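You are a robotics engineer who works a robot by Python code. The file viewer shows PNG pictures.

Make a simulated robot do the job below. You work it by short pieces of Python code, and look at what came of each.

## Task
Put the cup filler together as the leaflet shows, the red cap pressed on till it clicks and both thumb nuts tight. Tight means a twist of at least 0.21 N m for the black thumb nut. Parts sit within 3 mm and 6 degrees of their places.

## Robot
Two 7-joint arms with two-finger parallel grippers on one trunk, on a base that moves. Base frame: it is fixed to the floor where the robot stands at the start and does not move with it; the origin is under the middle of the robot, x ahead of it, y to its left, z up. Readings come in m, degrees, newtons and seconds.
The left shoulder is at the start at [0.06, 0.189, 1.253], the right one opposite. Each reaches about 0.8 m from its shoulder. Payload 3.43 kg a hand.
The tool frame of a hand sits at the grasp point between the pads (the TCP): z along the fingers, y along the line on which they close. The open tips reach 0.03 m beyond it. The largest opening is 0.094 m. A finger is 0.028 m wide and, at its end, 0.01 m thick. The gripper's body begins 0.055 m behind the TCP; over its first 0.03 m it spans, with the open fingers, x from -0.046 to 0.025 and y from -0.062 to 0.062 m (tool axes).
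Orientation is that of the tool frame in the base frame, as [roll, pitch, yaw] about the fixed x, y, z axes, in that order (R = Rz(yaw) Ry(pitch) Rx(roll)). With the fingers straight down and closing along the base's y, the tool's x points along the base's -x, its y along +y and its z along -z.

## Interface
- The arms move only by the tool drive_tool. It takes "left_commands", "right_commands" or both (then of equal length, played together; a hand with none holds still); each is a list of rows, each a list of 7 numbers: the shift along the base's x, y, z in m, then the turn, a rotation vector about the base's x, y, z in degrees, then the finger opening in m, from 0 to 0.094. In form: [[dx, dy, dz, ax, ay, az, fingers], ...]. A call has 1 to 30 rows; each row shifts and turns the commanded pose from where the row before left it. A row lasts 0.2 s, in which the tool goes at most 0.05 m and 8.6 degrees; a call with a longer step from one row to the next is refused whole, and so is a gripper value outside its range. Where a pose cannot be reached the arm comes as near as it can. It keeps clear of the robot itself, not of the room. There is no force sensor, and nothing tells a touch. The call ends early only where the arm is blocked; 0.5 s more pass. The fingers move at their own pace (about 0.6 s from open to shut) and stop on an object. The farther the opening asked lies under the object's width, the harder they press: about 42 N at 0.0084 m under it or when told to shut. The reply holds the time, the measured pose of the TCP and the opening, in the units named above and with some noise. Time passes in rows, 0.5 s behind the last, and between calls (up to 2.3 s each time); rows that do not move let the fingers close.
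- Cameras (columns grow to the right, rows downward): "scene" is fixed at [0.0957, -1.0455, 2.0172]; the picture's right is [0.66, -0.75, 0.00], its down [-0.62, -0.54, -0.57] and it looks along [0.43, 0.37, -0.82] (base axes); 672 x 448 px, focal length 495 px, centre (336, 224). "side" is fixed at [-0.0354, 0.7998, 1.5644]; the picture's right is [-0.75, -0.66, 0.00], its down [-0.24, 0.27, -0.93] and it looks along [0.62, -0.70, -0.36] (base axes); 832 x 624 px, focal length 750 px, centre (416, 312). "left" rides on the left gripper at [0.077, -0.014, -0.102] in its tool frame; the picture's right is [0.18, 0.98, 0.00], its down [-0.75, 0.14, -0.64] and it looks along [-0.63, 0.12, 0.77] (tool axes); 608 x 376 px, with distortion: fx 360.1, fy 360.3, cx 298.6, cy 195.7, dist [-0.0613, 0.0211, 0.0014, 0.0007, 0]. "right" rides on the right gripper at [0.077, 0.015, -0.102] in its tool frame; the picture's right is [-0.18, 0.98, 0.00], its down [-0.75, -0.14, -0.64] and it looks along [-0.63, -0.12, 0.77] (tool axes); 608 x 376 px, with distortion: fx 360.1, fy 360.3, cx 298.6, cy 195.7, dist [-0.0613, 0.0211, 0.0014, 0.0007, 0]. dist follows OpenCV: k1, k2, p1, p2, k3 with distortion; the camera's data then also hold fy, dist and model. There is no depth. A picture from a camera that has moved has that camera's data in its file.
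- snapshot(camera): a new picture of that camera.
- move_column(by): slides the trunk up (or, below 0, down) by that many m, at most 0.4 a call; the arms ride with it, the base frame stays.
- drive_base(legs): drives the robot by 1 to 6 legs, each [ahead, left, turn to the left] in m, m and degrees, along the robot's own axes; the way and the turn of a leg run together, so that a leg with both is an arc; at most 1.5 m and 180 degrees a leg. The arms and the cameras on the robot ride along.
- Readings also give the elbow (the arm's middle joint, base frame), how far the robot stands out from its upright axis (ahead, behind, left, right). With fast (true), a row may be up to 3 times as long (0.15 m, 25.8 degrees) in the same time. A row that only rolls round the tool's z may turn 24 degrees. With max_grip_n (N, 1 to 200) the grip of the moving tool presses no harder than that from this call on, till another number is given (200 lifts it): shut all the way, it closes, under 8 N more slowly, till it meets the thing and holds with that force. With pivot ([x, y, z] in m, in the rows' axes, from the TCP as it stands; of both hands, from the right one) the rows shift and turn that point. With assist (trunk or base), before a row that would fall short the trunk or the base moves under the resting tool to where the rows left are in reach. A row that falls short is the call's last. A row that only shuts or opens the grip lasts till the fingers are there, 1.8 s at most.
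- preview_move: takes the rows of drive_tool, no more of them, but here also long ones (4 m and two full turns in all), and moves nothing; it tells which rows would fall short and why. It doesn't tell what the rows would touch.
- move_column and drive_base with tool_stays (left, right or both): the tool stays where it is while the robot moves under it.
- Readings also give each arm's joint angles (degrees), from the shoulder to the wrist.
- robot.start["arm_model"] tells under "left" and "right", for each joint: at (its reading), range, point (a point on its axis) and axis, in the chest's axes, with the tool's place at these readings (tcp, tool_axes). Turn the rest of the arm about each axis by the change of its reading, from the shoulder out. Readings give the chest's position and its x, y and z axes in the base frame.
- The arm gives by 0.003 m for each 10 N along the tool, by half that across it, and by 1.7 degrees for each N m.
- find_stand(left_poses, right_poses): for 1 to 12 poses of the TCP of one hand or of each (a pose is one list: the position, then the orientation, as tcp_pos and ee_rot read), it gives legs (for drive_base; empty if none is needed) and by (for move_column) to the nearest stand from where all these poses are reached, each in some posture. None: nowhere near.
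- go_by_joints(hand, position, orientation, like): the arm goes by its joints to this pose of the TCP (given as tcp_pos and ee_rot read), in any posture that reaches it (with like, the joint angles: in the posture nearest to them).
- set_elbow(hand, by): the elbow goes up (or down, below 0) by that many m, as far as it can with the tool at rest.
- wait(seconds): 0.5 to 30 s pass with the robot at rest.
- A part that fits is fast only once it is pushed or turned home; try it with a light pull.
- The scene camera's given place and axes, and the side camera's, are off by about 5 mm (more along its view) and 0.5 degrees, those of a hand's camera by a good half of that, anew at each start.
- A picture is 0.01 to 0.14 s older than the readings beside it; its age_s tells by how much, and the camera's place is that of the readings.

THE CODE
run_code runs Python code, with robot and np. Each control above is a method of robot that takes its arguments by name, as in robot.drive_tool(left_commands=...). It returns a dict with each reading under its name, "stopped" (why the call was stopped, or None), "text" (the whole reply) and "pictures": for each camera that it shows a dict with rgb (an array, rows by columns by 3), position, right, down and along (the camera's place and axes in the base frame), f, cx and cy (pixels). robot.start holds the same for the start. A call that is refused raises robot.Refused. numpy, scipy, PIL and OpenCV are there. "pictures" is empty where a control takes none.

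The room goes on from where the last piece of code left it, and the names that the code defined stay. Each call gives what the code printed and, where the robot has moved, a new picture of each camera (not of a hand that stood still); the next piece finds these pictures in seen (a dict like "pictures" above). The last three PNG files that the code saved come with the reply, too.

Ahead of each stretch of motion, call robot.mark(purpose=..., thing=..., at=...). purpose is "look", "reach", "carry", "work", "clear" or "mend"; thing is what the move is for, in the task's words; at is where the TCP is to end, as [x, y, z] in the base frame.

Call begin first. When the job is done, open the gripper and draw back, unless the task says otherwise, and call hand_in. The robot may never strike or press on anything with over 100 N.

Request:
begin()

```text
The code runs in /workdir/runs/start0.
clock: 0.0
left_tcp_pos: [0.3464, -0.052, 1.2119]
left_ee_rot: [179.9, 0.0, -180.0]
left_opening: 0.0939
left_joint angles: [-39.8, 18.8, -1.6, 108.1, 0.0, 54.8, 39.8]
left_elbow: [0.1648, 0.1057, 1.5457]
right_tcp_pos: [0.1435, -0.4392, 1.2192]
right_ee_rot: [180.0, 0.0, 179.9]
right_opening: 0.0941
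right_joint angles: [71.6, -0.3, -0.7, 130.5, 0.0, 50.4, -71.6]
right_elbow: [0.0691, -0.218, 1.5696]
trunk travel left (down, up): [-0.825, 0.165]
robot x, y, heading: [-0.0022, -0.0025, 0.2]
stands out: [0.399, 0.23, 0.28, 0.501]
chest position: [0.0003, -0.0025, 1.2521]
chest axes: [[1.0, 0.0, -0.0004], [0.0, 1.0, 0.0012], [0.0004, -0.0012, 1.0]]
at 0 s; pictures: scene, right, left, side
```

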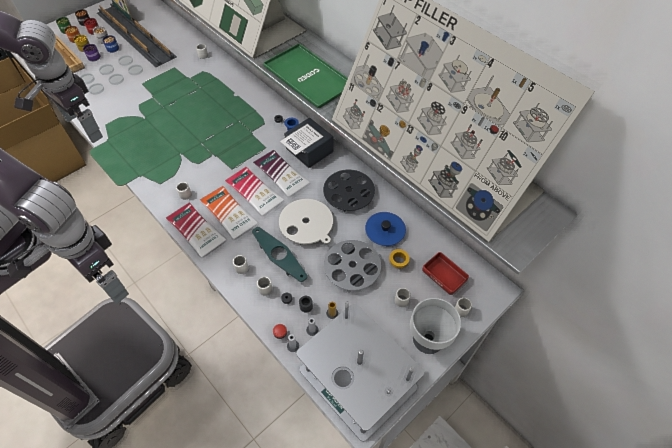

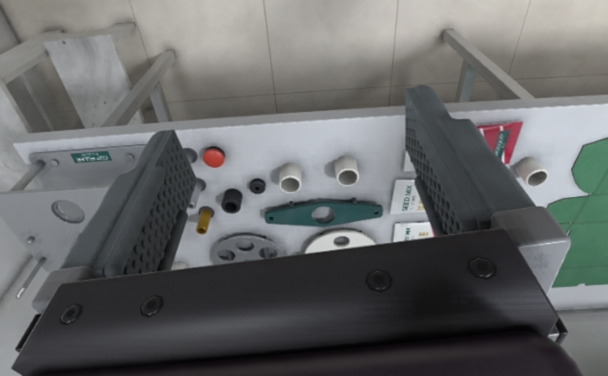

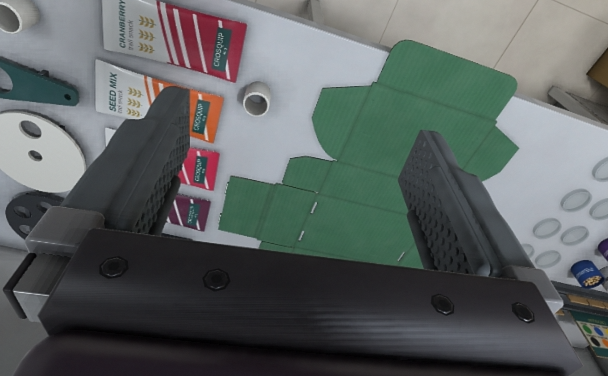

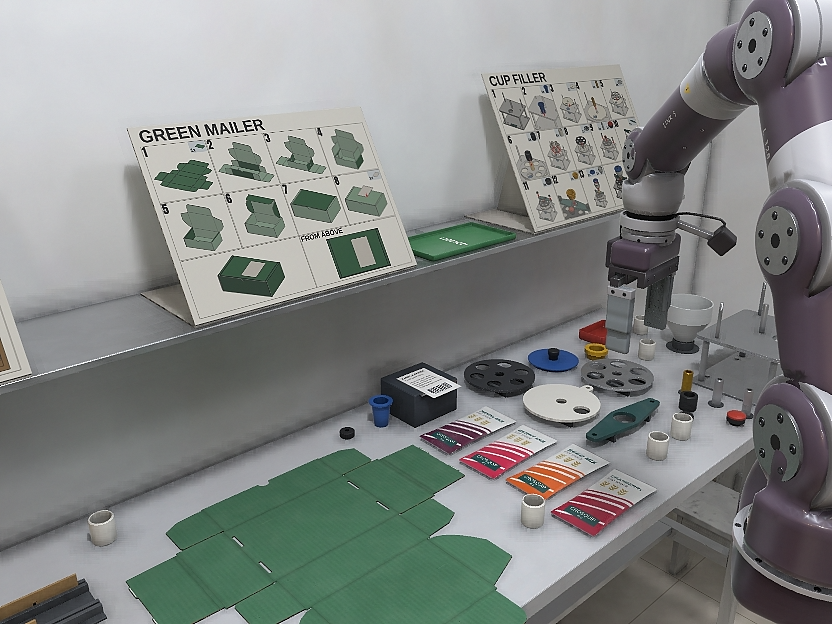

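```python
import numpy as np, cv2, json
from PIL import Image
st=robot.start
print(st.keys())
print(st['text'])
for k,v in st['pictures'].items():
    print(k,{a:(b if a!='rgb' else b.shape) for a,b in v.items()})
print(json.dumps(st['arm_model'],default=str))
def crop(img,x0,y0,x1,y1,s,name):
    c=img[y0:y1,x0:x1]
    c=cv2.resize(c,None,fx=s,fy=s,interpolation=cv2.INTER_CUBIC)
    Image.fromarray(c).save(name)
P=st['pictures']
crop(P['scene']['rgb'],330,0,600,250,5,'a.png')
crop(P['scene']['rgb'],210,100,530,448,4,'b.png')
crop(P['side']['rgb'],470,55,650,240,6,'c.png')
```

```text
dict_keys(['stopped', 'text', 'clock', 'left_tcp_pos', 'left_ee_rot', 'left_opening', 'left_joint angles', 'left_elbow', 'right_tcp_pos', 'right_ee_rot', 'right_opening', 'right_joint angles', 'right_elbow', 'trunk travel left (down, up)', 'robot x, y, heading', 'stands out', 'chest position', 'chest axes', 'pictures', 'arm_model'])
clock: 0.0
left_tcp_pos: [0.3464, -0.052, 1.2119]
left_ee_rot: [179.9, 0.0, -180.0]
left_opening: 0.0939
left_joint angles: [-39.8, 18.8, -1.6, 108.1, 0.0, 54.8, 39.8]
left_elbow: [0.1648, 0.1057, 1.5457]
right_tcp_pos: [0.1435, -0.4392, 1.2192]
right_ee_rot: [180.0, 0.0, 179.9]
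right_opening: 0.0941
right_joint angles: [71.6, -0.3, -0.7, 130.5, 0.0, 50.4, -71.6]
right_elbow: [0.0691, -0.218, 1.5696]
trunk travel left (down, up): [-0.825, 0.165]
robot x, y, heading: [-0.0022, -0.0025, 0.2]
stands out: [0.399, 0.23, 0.28, 0.501]
chest position: [0.0003, -0.0025, 1.2521]
chest axes: [[1.0, 0.0, -0.0004], [0.0, 1.0, 0.0012], [0.0004, -0.0012, 1.0]]
scene {'position': array([ 0.0957, -1.0455,  2.0172]), 'right': array([ 0.656 , -0.7547,  0.    ]), 'down': array([-0.6213, -0.5401, -0.5677]), 'along': array([ 0.4285,  0.3725, -0.8232]), 'f': 494.8, 'cx': 336.0, 'cy': 224.0, 'age_s': 0.12, 'rgb': (448, 672, 3)}
right {'position': array([ 0.0646, -0.4247,  1.3209]), 'right': array([0.1841, 0.9829, 0.002 ]), 'down': array([ 0.7538, -0.1424,  0.6415]), 'along': array([ 0.6308, -0.1166, -0.7671]), 'f': 360.1, 'cx': 298.6, 'cy': 195.7, 'fy': 360.3, 'dist': array([-0.0613,  0.0211,  0.0014,  0.0007,  0.    ]), 'model': 'radial', 'age_s': 0.101, 'rgb': (376, 608, 3)}
left {'position': array([ 0.2692, -0.0652,  1.3131]), 'right': array([-1.837e-01,  9.830e-01,  6.000e-04]), 'down': array([0.7536, 0.1404, 0.6421]), 'along': array([ 0.6311,  0.1184, -0.7666]), 'f': 360.1, 'cx': 298.6, 'cy': 195.7, 'fy': 360.3, 'dist': array([-0.0613,  0.0211,  0.0014,  0.0007,  0.    ]), 'model': 'radial', 'age_s': 0.097, 'rgb': (376, 608, 3)}
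side {'position': array([-0.0354,  0.7998,  1.5644]), 'right': array([-0.7473, -0.6645,  0.    ]), 'down': array([-0.2425,  0.2728, -0.931 ]), 'along': array([ 0.6186, -0.6958, -0.365 ]), 'f': 750.4, 'cx': 416.0, 'cy': 312.0, 'age_s': 0.121, 'rgb': (624, 832, 3)}
{"left": {"at": [-39.81, 18.79, -1.61, 108.07, 0.0, 54.76, 39.81], "range": [[-129.0, 129.0], [-18.0, 155.0], [-26.0, 95.0], [2.0, 147.0], [-164.0, 164.0], [-115.0, 55.0], [-172.0, 172.0]], "point": [[0.0595, 0.1902, -0.0998], [0.0595, 0.1903, 0.0002], [0.0987, 0.1577, 0.1506], [0.1601, 0.1066, 0.2921], [0.2298, 0.0485, 0.2706], [0.3452, -0.0478, 0.1646], [0.3452, -0.0478, 0.0946]], "axis": [[-0.0004, 0.0012, 1.0], [0.6403, 0.7681, -0.0006], [0.6403, 0.7681, -0.0006], [0.6403, 0.7681, -0.0006], [-0.6276, 0.5236, 0.5762], [0.6403, 0.7682, -0.0006], [-0.0004, 0.0011, 1.0]], "slides": [false, false, false, false, false, false, false], "tcp": [0.3453, -0.048, -0.0404], "tool_axes": [[-1.0, 0.0001, -0.0004], [0.0001, 1.0, -0.0011], [0.0004, -0.0011, -1.0]]}, "right": {"at": [71.62, -0.25, -0.66, 130.49, 0.0, 50.44, -71.62], "range": [[-129.0, 129.0], [-18.0, 155.0], [-26.0, 95.0], [2.0, 147.0], [-164.0, 164.0], [-115.0, 55.0], [-172.0, 172.0]], "point": [[0.0595, -0.1875, -0.0994], [0.0595, -0.1874, 0.0006], [0.0592, -0.1865, 0.1594], [0.0692, -0.2168, 0.3187], [0.0972, -0.3012, 0.2904], [0.142, -0.4358, 0.1735], [0.142, -0.4359, 0.1035]], "axis": [[0.0004, -0.0012, -1.0], [0.949, 0.3153, 0.0], [0.949, 0.3153, 0.0], [0.949, 0.3153, 0.0], [0.2434, -0.7323, -0.636], [0.949, 0.3154, 0.0], [0.0004, -0.0011, -1.0]], "slides": [false, false, false, false, false, false, false], "tcp": [0.1421, -0.4361, -0.0315], "tool_axes": [[-1.0, 0.0, -0.0004], [0.0, 1.0, -0.0011], [0.0004, -0.0011, -1.0]]}}
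at 0 s; pictures: a.png, b.png, c.png
```

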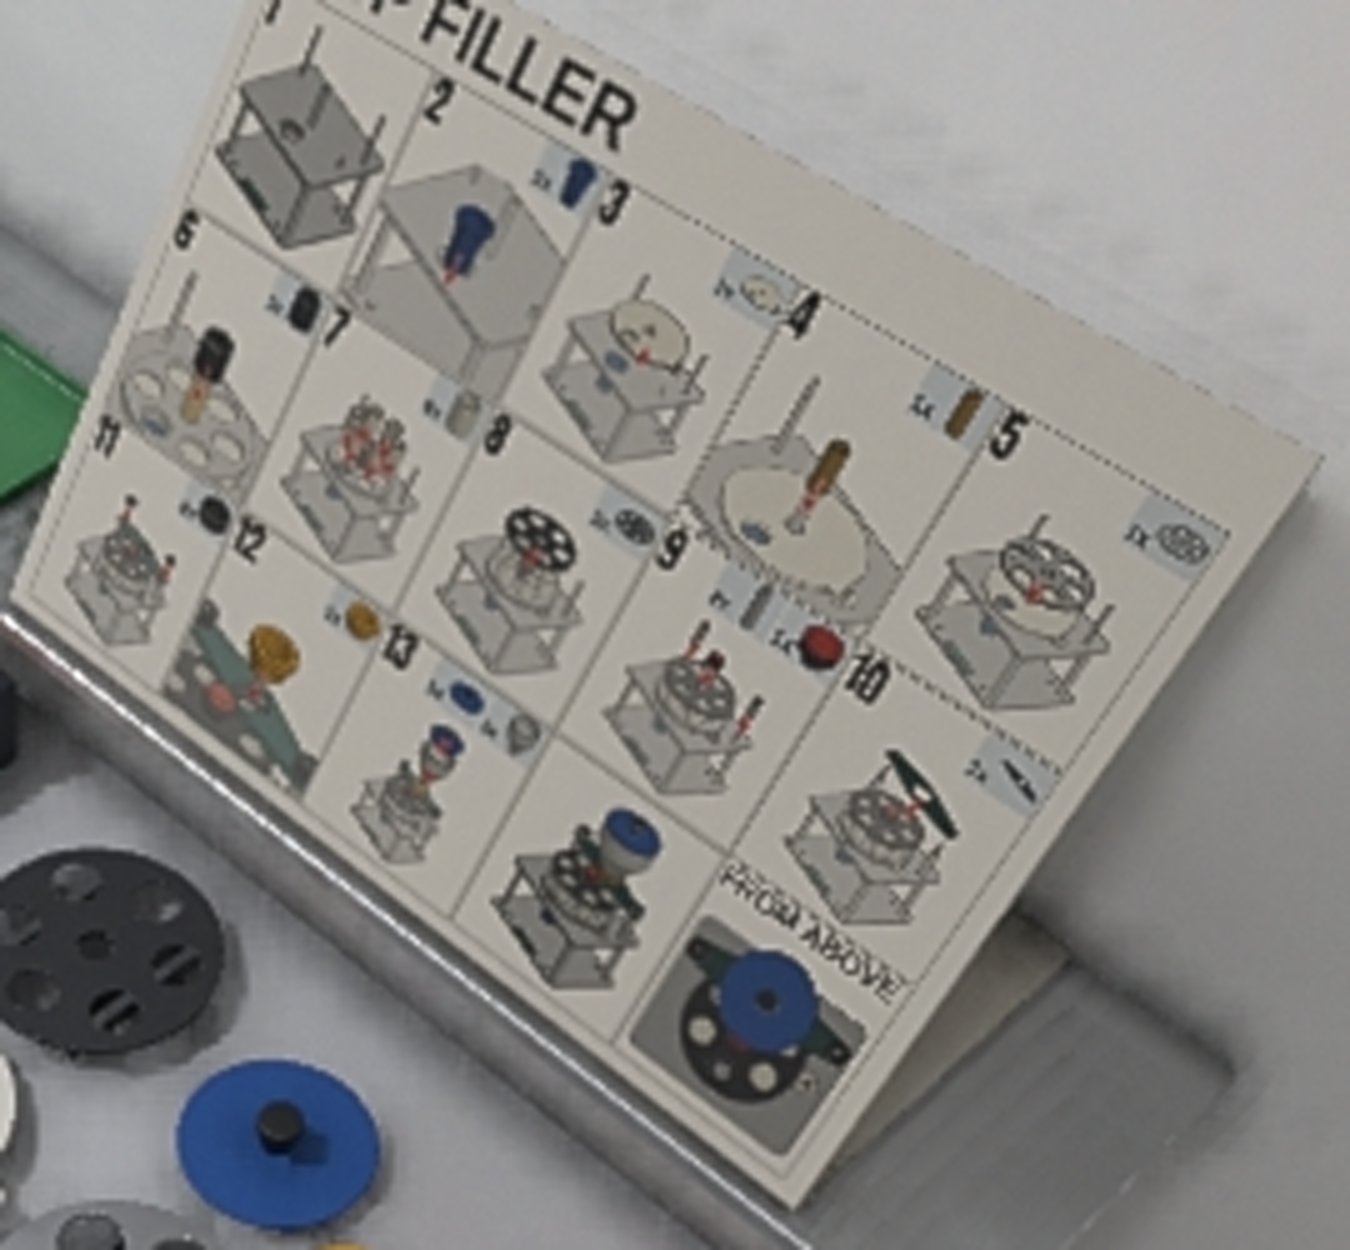

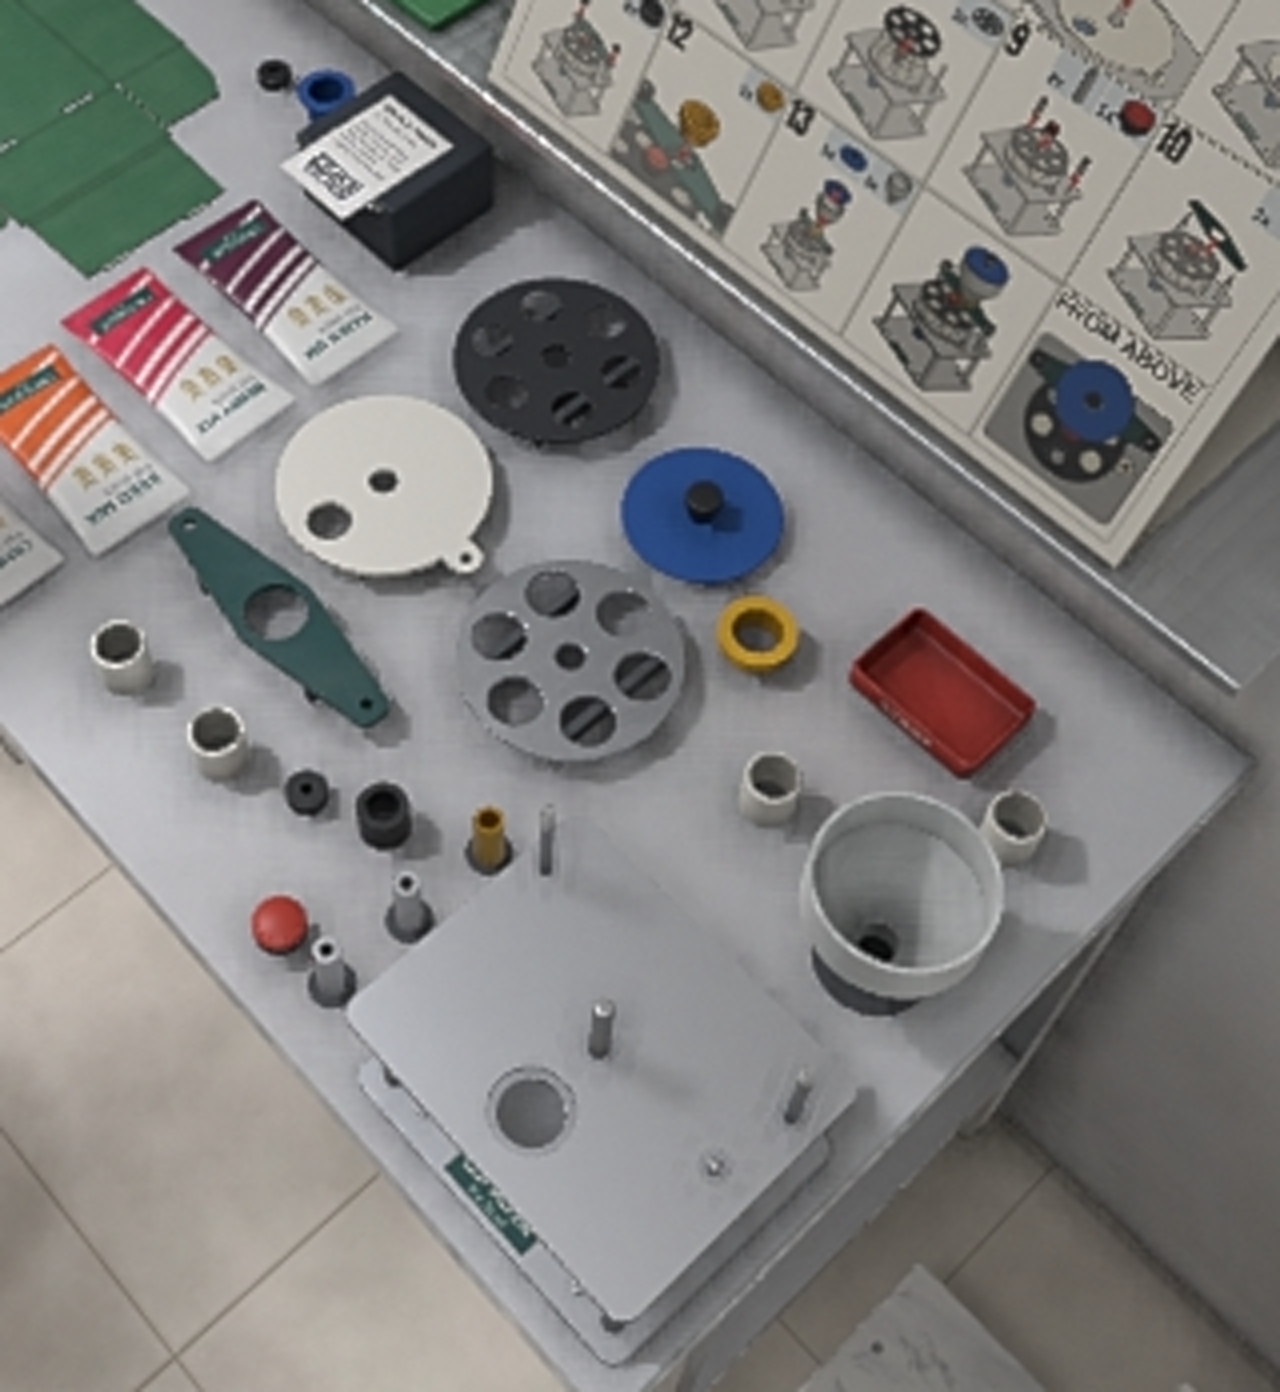

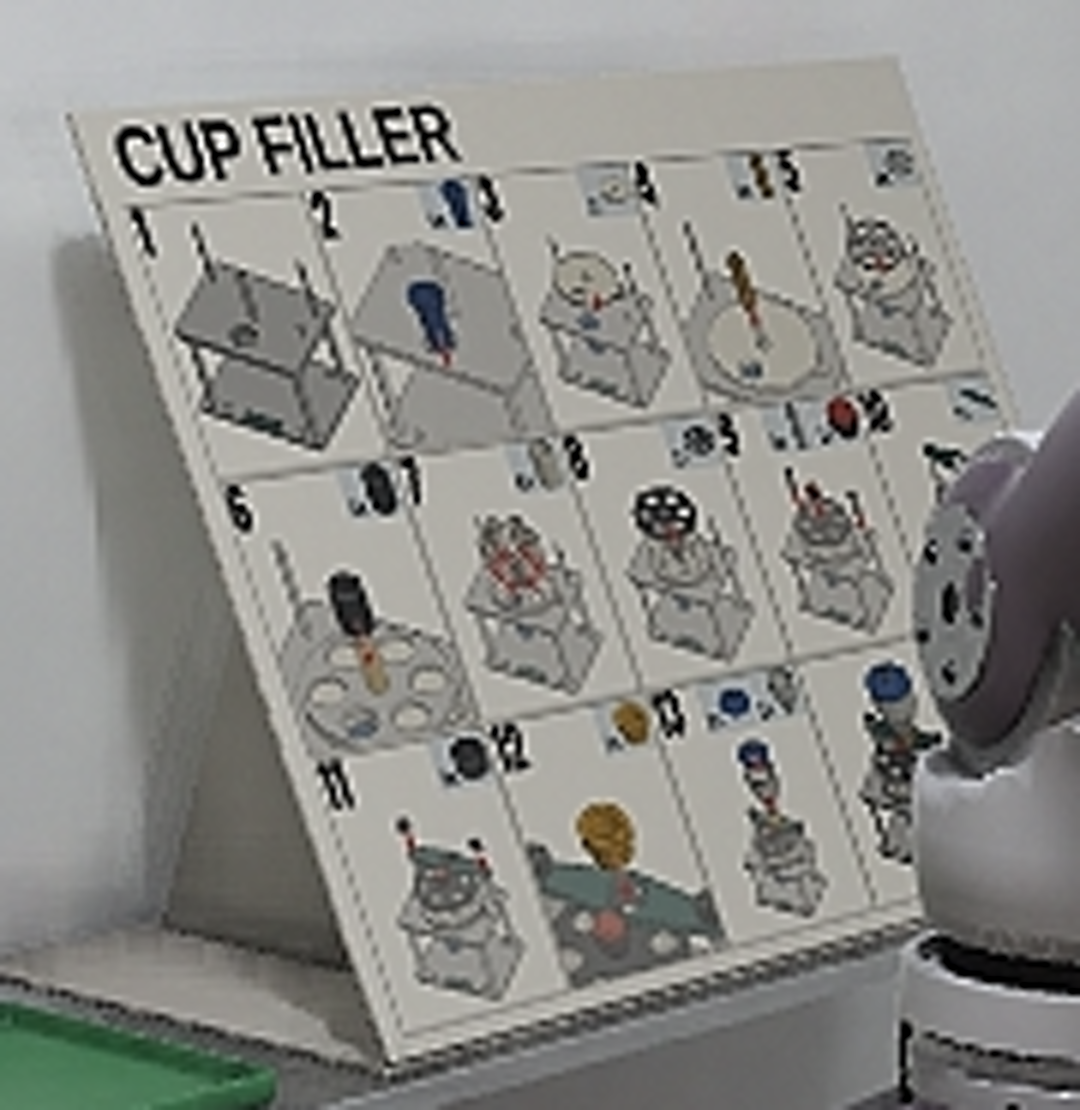

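```python
import time
def snap(cam,n=1):
    ims=[];
    for i in range(n):
        r=robot.snapshot(camera=cam)
        p=r['pictures'][cam]
        ims.append(p['rgb'].astype(np.float32))
    p=dict(p); p['rgbf']=np.mean(ims,0); p['rgb']=np.clip(p['rgbf']+0.5,0,255).astype(np.uint8)
    p['sd']=np.std(ims,0).mean()
    p['r']=r
    return p
t=time.time()
S0=snap('scene',8); D0=snap('side',8); R0=snap('right',6); L0=snap('left',6)
print(time.time()-t,S0['sd'],D0['sd'],R0['sd'],L0['sd'])
print(S0['r']['text'])
print(R0['r']['text'])
crop(S0['rgb'],260,260,480,448,6,'a.png')
crop(D0['rgb'],480,270,790,480,4,'b.png')
crop(R0['rgb'],0,110,400,310,4,'c.png')
```

```text
16.31830859184265 0.690782 0.68878186 5.035097 4.785765
taken
taken
at 0 s; pictures: a.png, b.png, c.png
```

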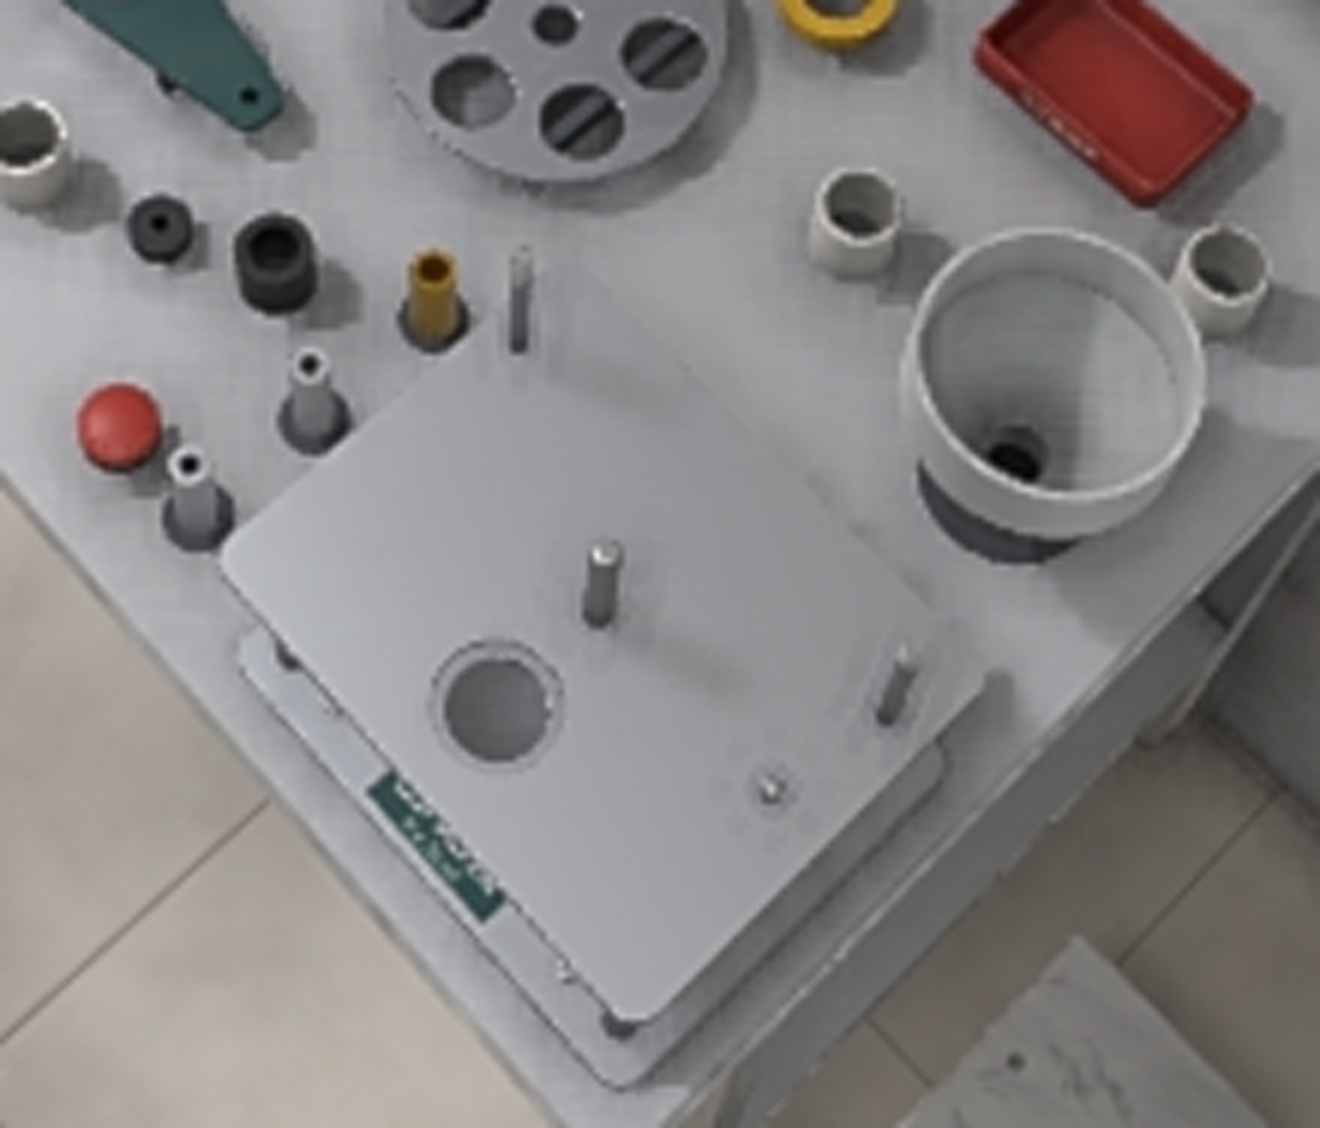

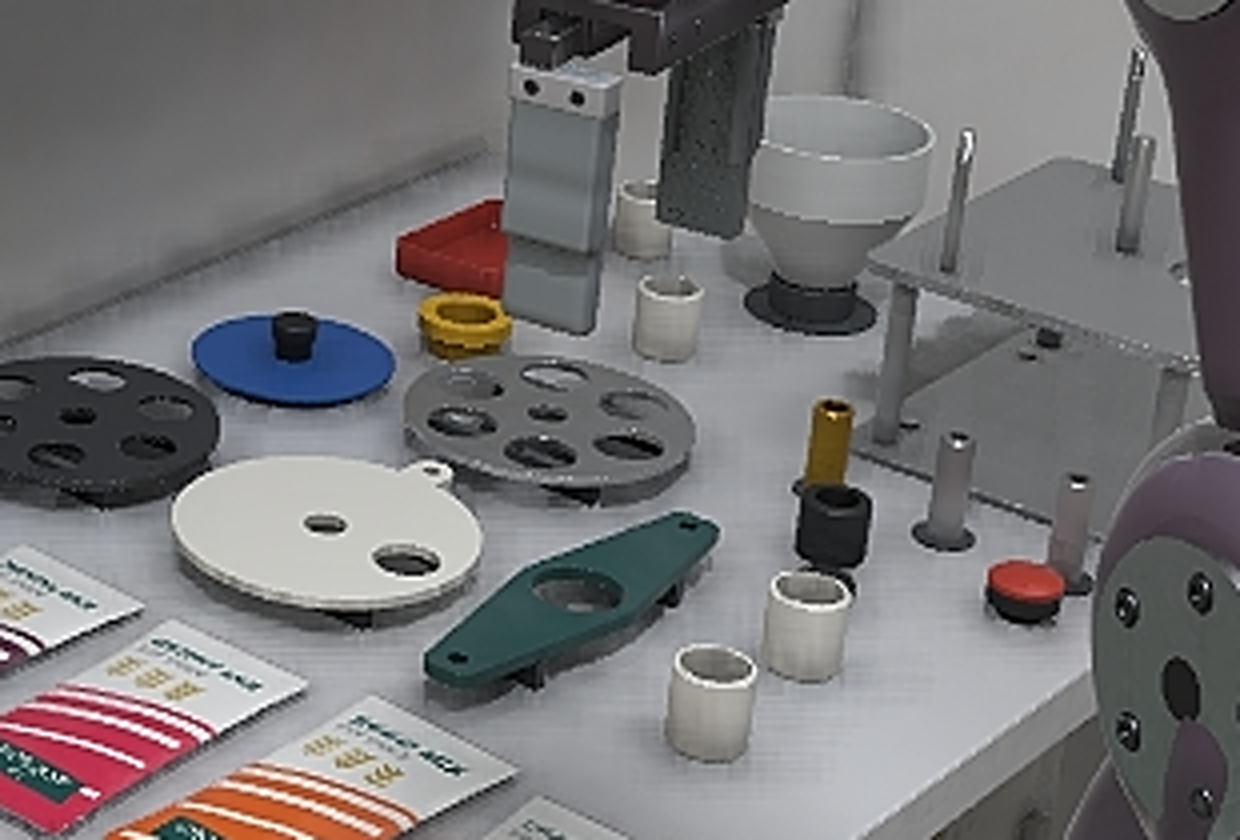

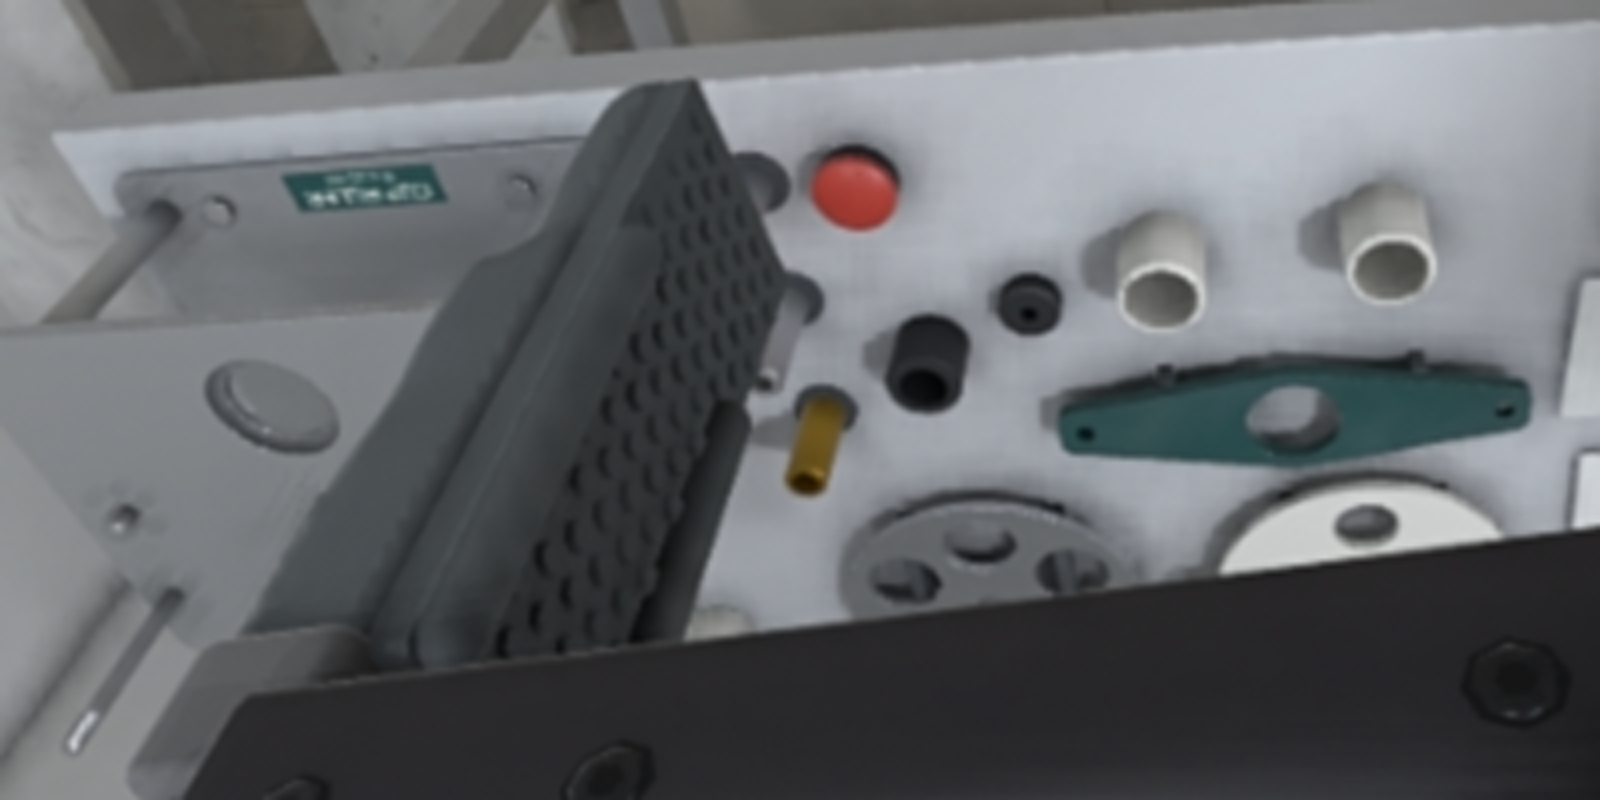

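```python
lib=r'''
import numpy as np, cv2, json, time
from PIL import Image
from scipy.spatial.transform import Rotation as Rot
from scipy.optimize import least_squares
np.set_printoptions(precision=4,suppress=True,linewidth=150)
def camR(p):
    R=np.array([p['right'],p['down'],p['along']],float)
    U,_,Vt=np.linalg.svd(R); return U@Vt
def Kof(p): return np.array([[p['f'],0,p['cx']],[0,p.get('fy',p['f']),p['cy']],[0,0,1.]])
PIXOFF=0.0
def proj(p,X):
    X=np.asarray(X,float); one=X.ndim==1; X=np.atleast_2d(X)
    c=(X-np.asarray(p['position']))@camR(p).T
    x=c[:,0]/c[:,2]; y=c[:,1]/c[:,2]
    if p.get('dist') is not None:
        k1,k2,p1,p2,k3=p['dist']; r2=x*x+y*y; g=1+k1*r2+k2*r2**2+k3*r2**3
        x,y=x*g+2*p1*x*y+p2*(r2+2*x*x), y*g+p1*(r2+2*y*y)+2*p2*x*y
    uv=np.stack([p['f']*x+p['cx'],p.get('fy',p['f'])*y+p['cy']],1)
    return uv[0] if one else uv
def ray(p,uv):
    uv=np.asarray(uv,float); one=uv.ndim==1; uv=np.atleast_2d(uv)
    d=np.asarray(p['dist'],float) if p.get('dist') is not None else np.zeros(5)
    n=cv2.undistortPointsIter(uv.reshape(-1,1,2),Kof(p),d,None,None,(3,30,1e-9)).reshape(-1,2)
    v=np.c_[n,np.ones(len(n))]@camR(p); v/=np.linalg.norm(v,axis=1)[:,None]
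    return v[0] if one else v
def atz(p,uv,z):
    v=ray(p,uv); o=np.asarray(p['position'])
    return o+v*((z-o[2])/v[...,2])[...,None] if v.ndim==2 else o+v*(z-o[2])/v[2]
def tri(obs):
    A=np.zeros((3,3));b=np.zeros(3)
    for p,uv in obs:
        v=ray(p,uv);M=np.eye(3)-np.outer(v,v);A+=M;b+=M@np.asarray(p['position'])
    X=np.linalg.solve(A,b)
    X=least_squares(lambda X:np.concatenate([proj(p,X)-uv for p,uv in obs]),X).x
    return X,[np.round(proj(p,X)-uv,1).tolist() for p,uv in obs]
def zoom(p,x0,y0,x1,y1,s,name=None,grid=10,pts=None,curves=None,gain=None):
    img=p['rgbf'] if 'rgbf' in p else p['rgb'].astype(np.float32)
    x0=int(max(0,x0));y0=int(max(0,y0));x1=int(min(img.shape[1],x1));y1=int(min(img.shape[0],y1))
    c=img[y0:y1,x0:x1]
    c=cv2.resize(c,None,fx=s,fy=s,interpolation=cv2.INTER_CUBIC)
    if gain=='auto':
        lo,hi=np.percentile(c,[0.5,99.5]); c=(c-lo)/(hi-lo)*255
    elif gain is not None: c=255*(np.clip(c,0,255)/255)**gain
    c=np.ascontiguousarray(np.clip(c,0,255).astype(np.uint8))
    f=lambda u,v:((u-x0+0.5)*s-0.5,(v-y0+0.5)*s-0.5)
    if grid:
        for u in range((x0//grid+1)*grid,x1,grid):
            a=int(round(f(u,0)[0])); cv2.line(c,(a,0),(a,8),(255,255,0),1)
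            if u%(2*grid)==0 or s*grid>=45: cv2.putText(c,str(u),(a-12,20),0,0.4,(255,255,0),1,cv2.LINE_AA)
        for v in range((y0//grid+1)*grid,y1,grid):
            a=int(round(f(0,v)[1])); cv2.line(c,(0,a),(8,a),(255,255,0),1)
            if v%(2*grid)==0 or s*grid>=45: cv2.putText(c,str(v),(10,a+4),0,0.4,(255,255,0),1,cv2.LINE_AA)
    for q in (pts if pts is not None else []):
        a,b=f(*q); cv2.drawMarker(c,(int(round(a)),int(round(b))),(255,0,255),cv2.MARKER_CROSS,9,1)
    cols=[(0,255,0),(255,0,255),(0,255,255),(255,128,0)]
    for i,cu in enumerate(curves or []):
        for q in cu:
            a,b=f(*q)
            if 0<=a<c.shape[1] and 0<=b<c.shape[0]: cv2.circle(c,(int(round(a*16)),int(round(b*16))),14,cols[i%4],-1,cv2.LINE_AA,4)
    if name: Image.fromarray(c).save(name)
    return c
def circ(c,r,n=48,ax=None):
    t=np.linspace(0,2*np.pi,n,endpoint=False)
    q=np.c_[r*np.cos(t),r*np.sin(t),0*t]
    if ax is not None: q=q@np.asarray(ax).T
    return np.asarray(c)+q
def tile(ims,name,cols=None):
    cols=cols or len(ims); h=max(i.shape[0] for i in ims); w=max(i.shape[1] for i in ims)
    rows=(len(ims)+cols-1)//cols; o=np.zeros((rows*h,cols*w,3),np.uint8)
    for k,i in enumerate(ims): o[k//cols*h:k//cols*h+i.shape[0],k%cols*w:k%cols*w+i.shape[1]]=i
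    Image.fromarray(o).save(name)
def ortho(p,z,x0,x1,y0,y1,res=0.0005,name=None,grid=0.02,gain=None):
    # top view: x up, y left
    xs=np.arange(x1,x0,-res); ys=np.arange(y1,y0,-res)
    Y,X=np.meshgrid(ys,xs); uv=proj(p,np.c_[X.ravel(),Y.ravel(),np.full(X.size,z)]).astype(np.float32)
    img=p['rgbf'] if 'rgbf' in p else p['rgb'].astype(np.float32)
    c=cv2.remap(img,uv[:,0].reshape(X.shape),uv[:,1].reshape(X.shape),cv2.INTER_CUBIC)
    if gain=='auto':
        lo,hi=np.percentile(c,[0.5,99.5]); c=(c-lo)/(hi-lo)*255
    elif gain is not None: c=255*(np.clip(c,0,255)/255)**gain
    c=np.ascontiguousarray(np.clip(c,0,255).astype(np.uint8))
    if grid:
        for x in np.arange(np.ceil(x0/grid)*grid,x1,grid):
            a=int(round((x1-x)/res)); cv2.line(c,(0,a),(8,a),(255,255,0),1); cv2.putText(c,'%.2f'%x,(10,a+4),0,0.35,(255,255,0),1,cv2.LINE_AA)
        for y in np.arange(np.ceil(y0/grid)*grid,y1,grid):
            a=int(round((y1-y)/res)); cv2.line(c,(a,0),(a,8),(255,255,0),1); cv2.putText(c,'%.2f'%y,(a-16,20),0,0.35,(255,255,0),1,cv2.LINE_AA)
    if name: Image.fromarray(c).save(name)
    return c
'''
open('lib.py','w').write(lib); exec(lib)
def sc(u,v,x0,y0,s): return np.array([x0+(u+0.5)/s-0.5,y0+(v+0.5)/s-0.5])
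Sb=lambda u,v: sc(u,v,210,100,4)
Sa=lambda u,v: sc(u,v,260,260,6)
Db=lambda u,v: sc(u,v,480,270,4)
Rc=lambda u,v: sc(u,v,0,110,4)
pts={
'cupA':[(S0,Sb(119,642)),(D0,Db(714,666)),(R0,Rc(1390,268))],
'cupB':[(S0,Sb(216,729)),(D0,Db(809,590)),(R0,Rc(1161,297))],
'brass':[(S0,Sa(433,268)),(D0,Db(833,406)),(R0,Rc(806,481))],
'spacer':[(S0,Sa(273,244)),(D0,Db(837,497)),(R0,Rc(922,384))],
'sl1':[(S0,Sa(310,365)),(D0,Db(958,437)),(R0,Rc(768,378))],
'sl2':[(S0,Sa(189,464)),(D0,Db(1078,479))],
'red':[(S0,Sa(119,424)),(D0,Db(1026,577)),(R0,Rc(855,193))],
'nut1':[(S0,Sa(159,222)),(R0,Rc(1028,313))],
'brL':[(S0,Sb(189,524)),(D0,Db(457,657)),(R0,Rc(1504,410))],
'brR':[(S0,Sb(367,704)),(D0,Db(689,525)),(R0,Rc(1086,433))],
'brC':[(S0,Sb(276,612)),(D0,Db(578,588)),(R0,Rc(1293,419))],
'wC':[(S0,Sb(383,480)),(D0,Db(325,523))],
'wH':[(S0,Sb(329,520)),(D0,Db(405,559)),(R0,Rc(1366,525))],
'wT':[(S0,Sb(465,557)),(D0,Db(431,469))],
'gC':[(S0,Sb(570,655)),(D0,Db(547,412))],
'kC':[(S0,Sb(556,355)),(D0,Db(77,414))],
'lid':[(S0,Sb(703,495)),(D0,Db(295,320))],
'yel':[(S0,Sb(758,630)),(D0,Db(465,313))],
'cupC':[(S0,Sa(858,202)),(D0,Db(669,287))],
'cupD':[(S0,Sa(1226,262)),(D0,Db(648,191))],
'postLb':[(S0,Sa(518,345)),(D0,Db(950,266))],
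'postLt':[(S0,Sa(522,250)),(D0,Db(967,130))],
'postRb':[(S0,Sa(887,718)),(D0,Db(1122,178)),(R0,Rc(172,598))],
'postRt':[(S0,Sa(908,648)),(D0,Db(1138,50)),(R0,Rc(74,748))],
'shb':[(S0,Sa(598,615)),(D0,Db(1128,248))],
'sht':[(S0,Sa(604,550)),(D0,Db(1143,140))],
'hop':[(S0,Sa(1058,363)),(D0,Db(838,127))],
'hole':[(S0,Sa(497,705)),(R0,Rc(272,405))],
'pin':[(S0,Sa(770,790)),(R0,Rc(122,521))],
}
W0={}
for k,o in pts.items():
    X,e=tri(o); W0[k]=X; print(k,X,e)
```

```text
cupA [ 0.4351 -0.4064  0.8425] [[1.5, 4.5], [0.1, -0.9], [2.7, 0.9]]
cupB [ 0.4313 -0.503   0.8439] [[1.0, 4.2], [0.1, -1.0], [2.6, 0.9]]
brass [ 0.4972 -0.683   0.8563] [[0.3, 3.5], [0.2, -0.9], [2.3, 1.1]]
spacer [ 0.4655 -0.6192  0.8377] [[0.5, 4.3], [0.2, -1.2], [2.7, 1.1]]
sl1 [ 0.428  -0.6742  0.8635] [[-0.3, 3.3], [-0.2, -0.8], [1.7, 1.1]]
sl2 [ 0.3653 -0.6623  0.865 ] [[-1.1, 1.8], [-1.4, -0.8]]
red [ 0.367  -0.6203  0.8262] [[0.3, 3.3], [0.1, -1.1], [2.1, 0.7]]
nut1 [ 0.4436 -0.5672  0.8275] [[-0.4, 3.5], [1.5, 1.8]]
brL [ 0.5417 -0.3613  0.8248] [[1.6, 3.9], [0.1, -0.6], [2.5, 0.9]]
brR [ 0.5171 -0.5569  0.8274] [[0.6, 3.6], [-0.0, -1.0], [2.2, 0.8]]
brC [ 0.5291 -0.4597  0.8255] [[1.0, 3.9], [0.2, -0.5], [2.4, 1.2]]
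wC [ 0.6608 -0.4318  0.8274] [[-0.9, 2.0], [-1.2, -1.0]]
wH [ 0.6111 -0.4333  0.8228] [[1.3, 3.8], [0.2, -0.5], [2.5, 1.1]]
wT [ 0.6503 -0.5218  0.8279] [[-0.9, 1.9], [-1.2, -0.9]]
gC [ 0.6386 -0.6293  0.8266] [[-0.9, 1.8], [-1.3, -1.0]]
kC [ 0.8334 -0.4523  0.827 ] [[-0.8, 2.0], [-1.1, -1.1]]
lid [ 0.7982 -0.6209  0.8384] [[-0.8, 1.8], [-1.2, -1.1]]
yel [ 0.7387 -0.7161  0.8289] [[-0.8, 1.8], [-1.3, -1.1]]
cupC [ 0.6475 -0.7936  0.8469] [[-0.9, 1.7], [-1.3, -1.0]]
cupD [ 0.7283 -0.9303  0.847 ] [[-0.8, 1.8], [-1.5, -1.2]]
postLb [ 0.4721 -0.7464  0.9254] [[-1.0, 1.7], [-1.5, -0.9]]
postLt [ 0.4743 -0.7446  1.0042] [[-1.1, 1.9], [-1.7, -1.1]]
postRb [ 0.4478 -0.9448  0.926 ] [[-0.8, 2.5], [-1.1, -1.6], [1.0, 0.3]]
postRt [ 0.4486 -0.9431  1.0028] [[-0.4, 2.0], [-0.1, -0.7], [1.0, 0.8]]
shb [ 0.4097 -0.8388  0.9242] [[-1.0, 1.6], [-1.5, -0.9]]
sht [ 0.4114 -0.8373  0.9876] [[-0.9, 1.5], [-1.5, -0.9]]
hop [ 0.6051 -0.9119  0.9267] [[-0.9, 1.7], [-1.5, -1.1]]
hole [ 0.3568 -0.8344  0.9261] [[-1.0, 2.9], [1.2, 1.7]]
pin [ 0.3981 -0.9288  0.9319] [[-0.7, 2.2], [1.0, 1.5]]
at 0 s; pictures: none, as the robot has not moved
```

```python
ortho(S0,0.826,0.33,0.95,-0.80,-0.28,0.0005,'a.png')
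a=zoom(S0,260,100,345,175,8); b=zoom(D0,320,350,470,450,5)
c=zoom(S0,170,30,230,75,8); d=zoom(D0,70,490,140,560,6)
tile([a,b,c,d],'b.png',2)
```

```text
at 0 s; pictures: a.png, b.png
```

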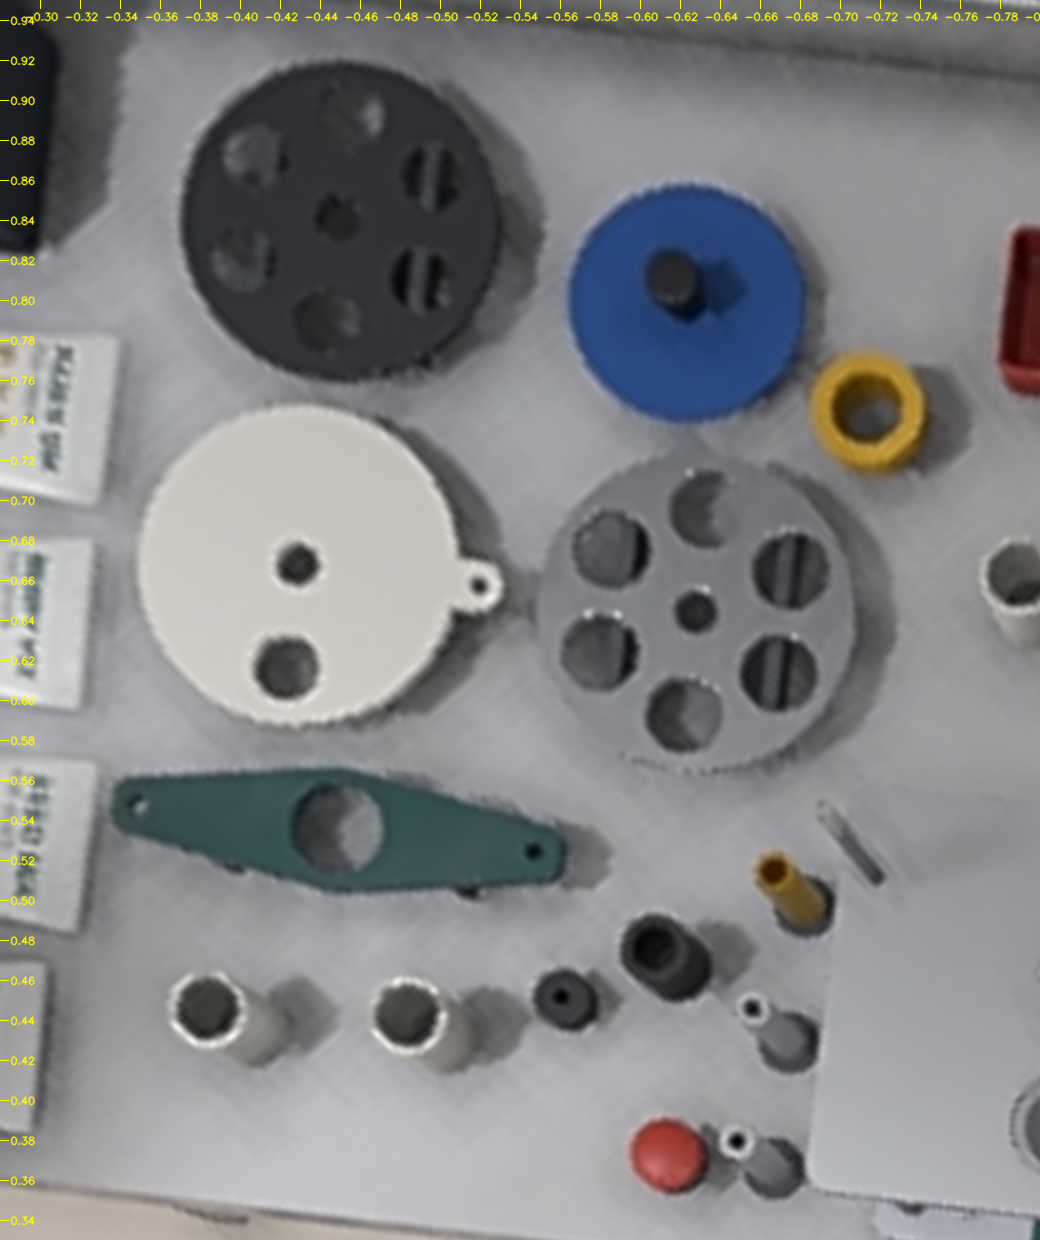

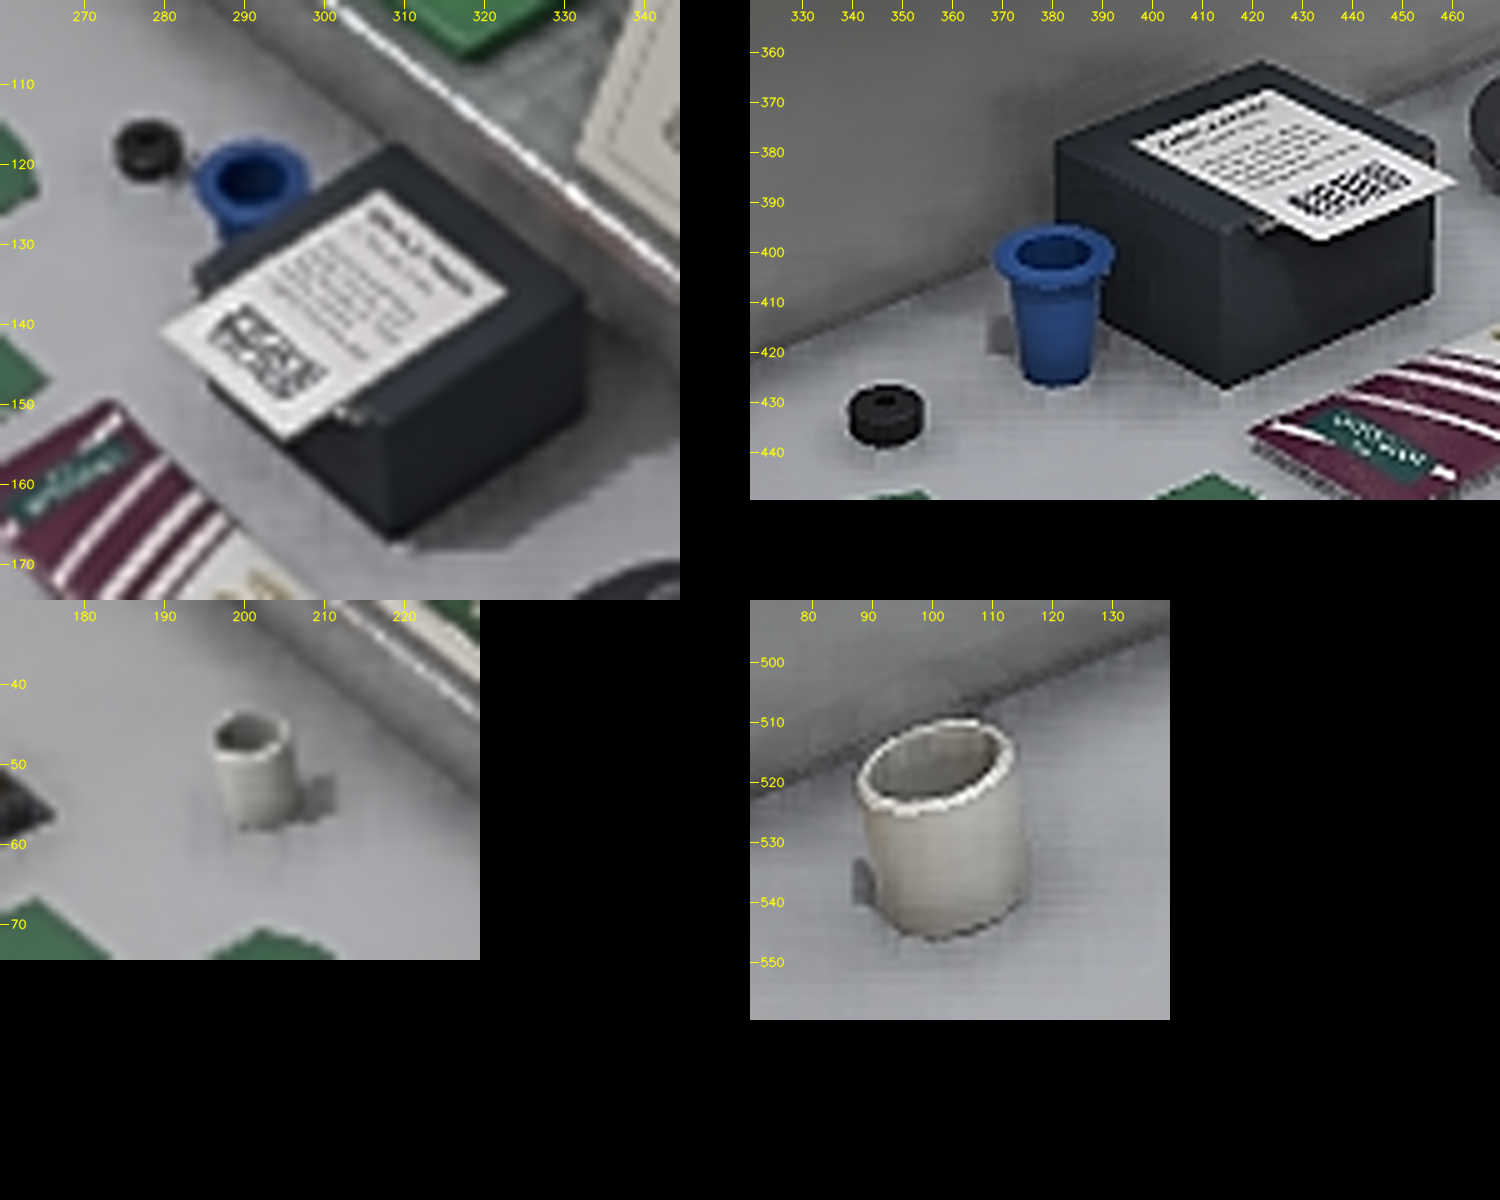

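```python
a=zoom(S0,0,150,480,448,3,'a.png',grid=20,gain=0.7)
b=zoom(R0,0,0,608,150,2.5,None,grid=20,gain=0.7)
c=zoom(D0,520,400,832,624,3,None,grid=20,gain=0.7)
tile([b,c],'b.png',1)
# leaflet rectified
src=np.float32([[381.5,-3.5],[594,91],[488.5,241],[332,120]])
src=np.float32([[383,-9],[594,91],[488.5,241],[332,120]])
Hm=cv2.getPerspectiveTransform(src,np.float32([[0,0],[1500,0],[1500,1150],[0,1150]]))
w=cv2.warpPerspective(S0['rgbf'],Hm,(1500,1150),flags=cv2.INTER_LANCZOS4)
Image.fromarray(np.clip(w*1.25,0,255).astype(np.uint8)).save('c.png')
```

```text
at 0 s; pictures: a.png, b.png, c.png
```

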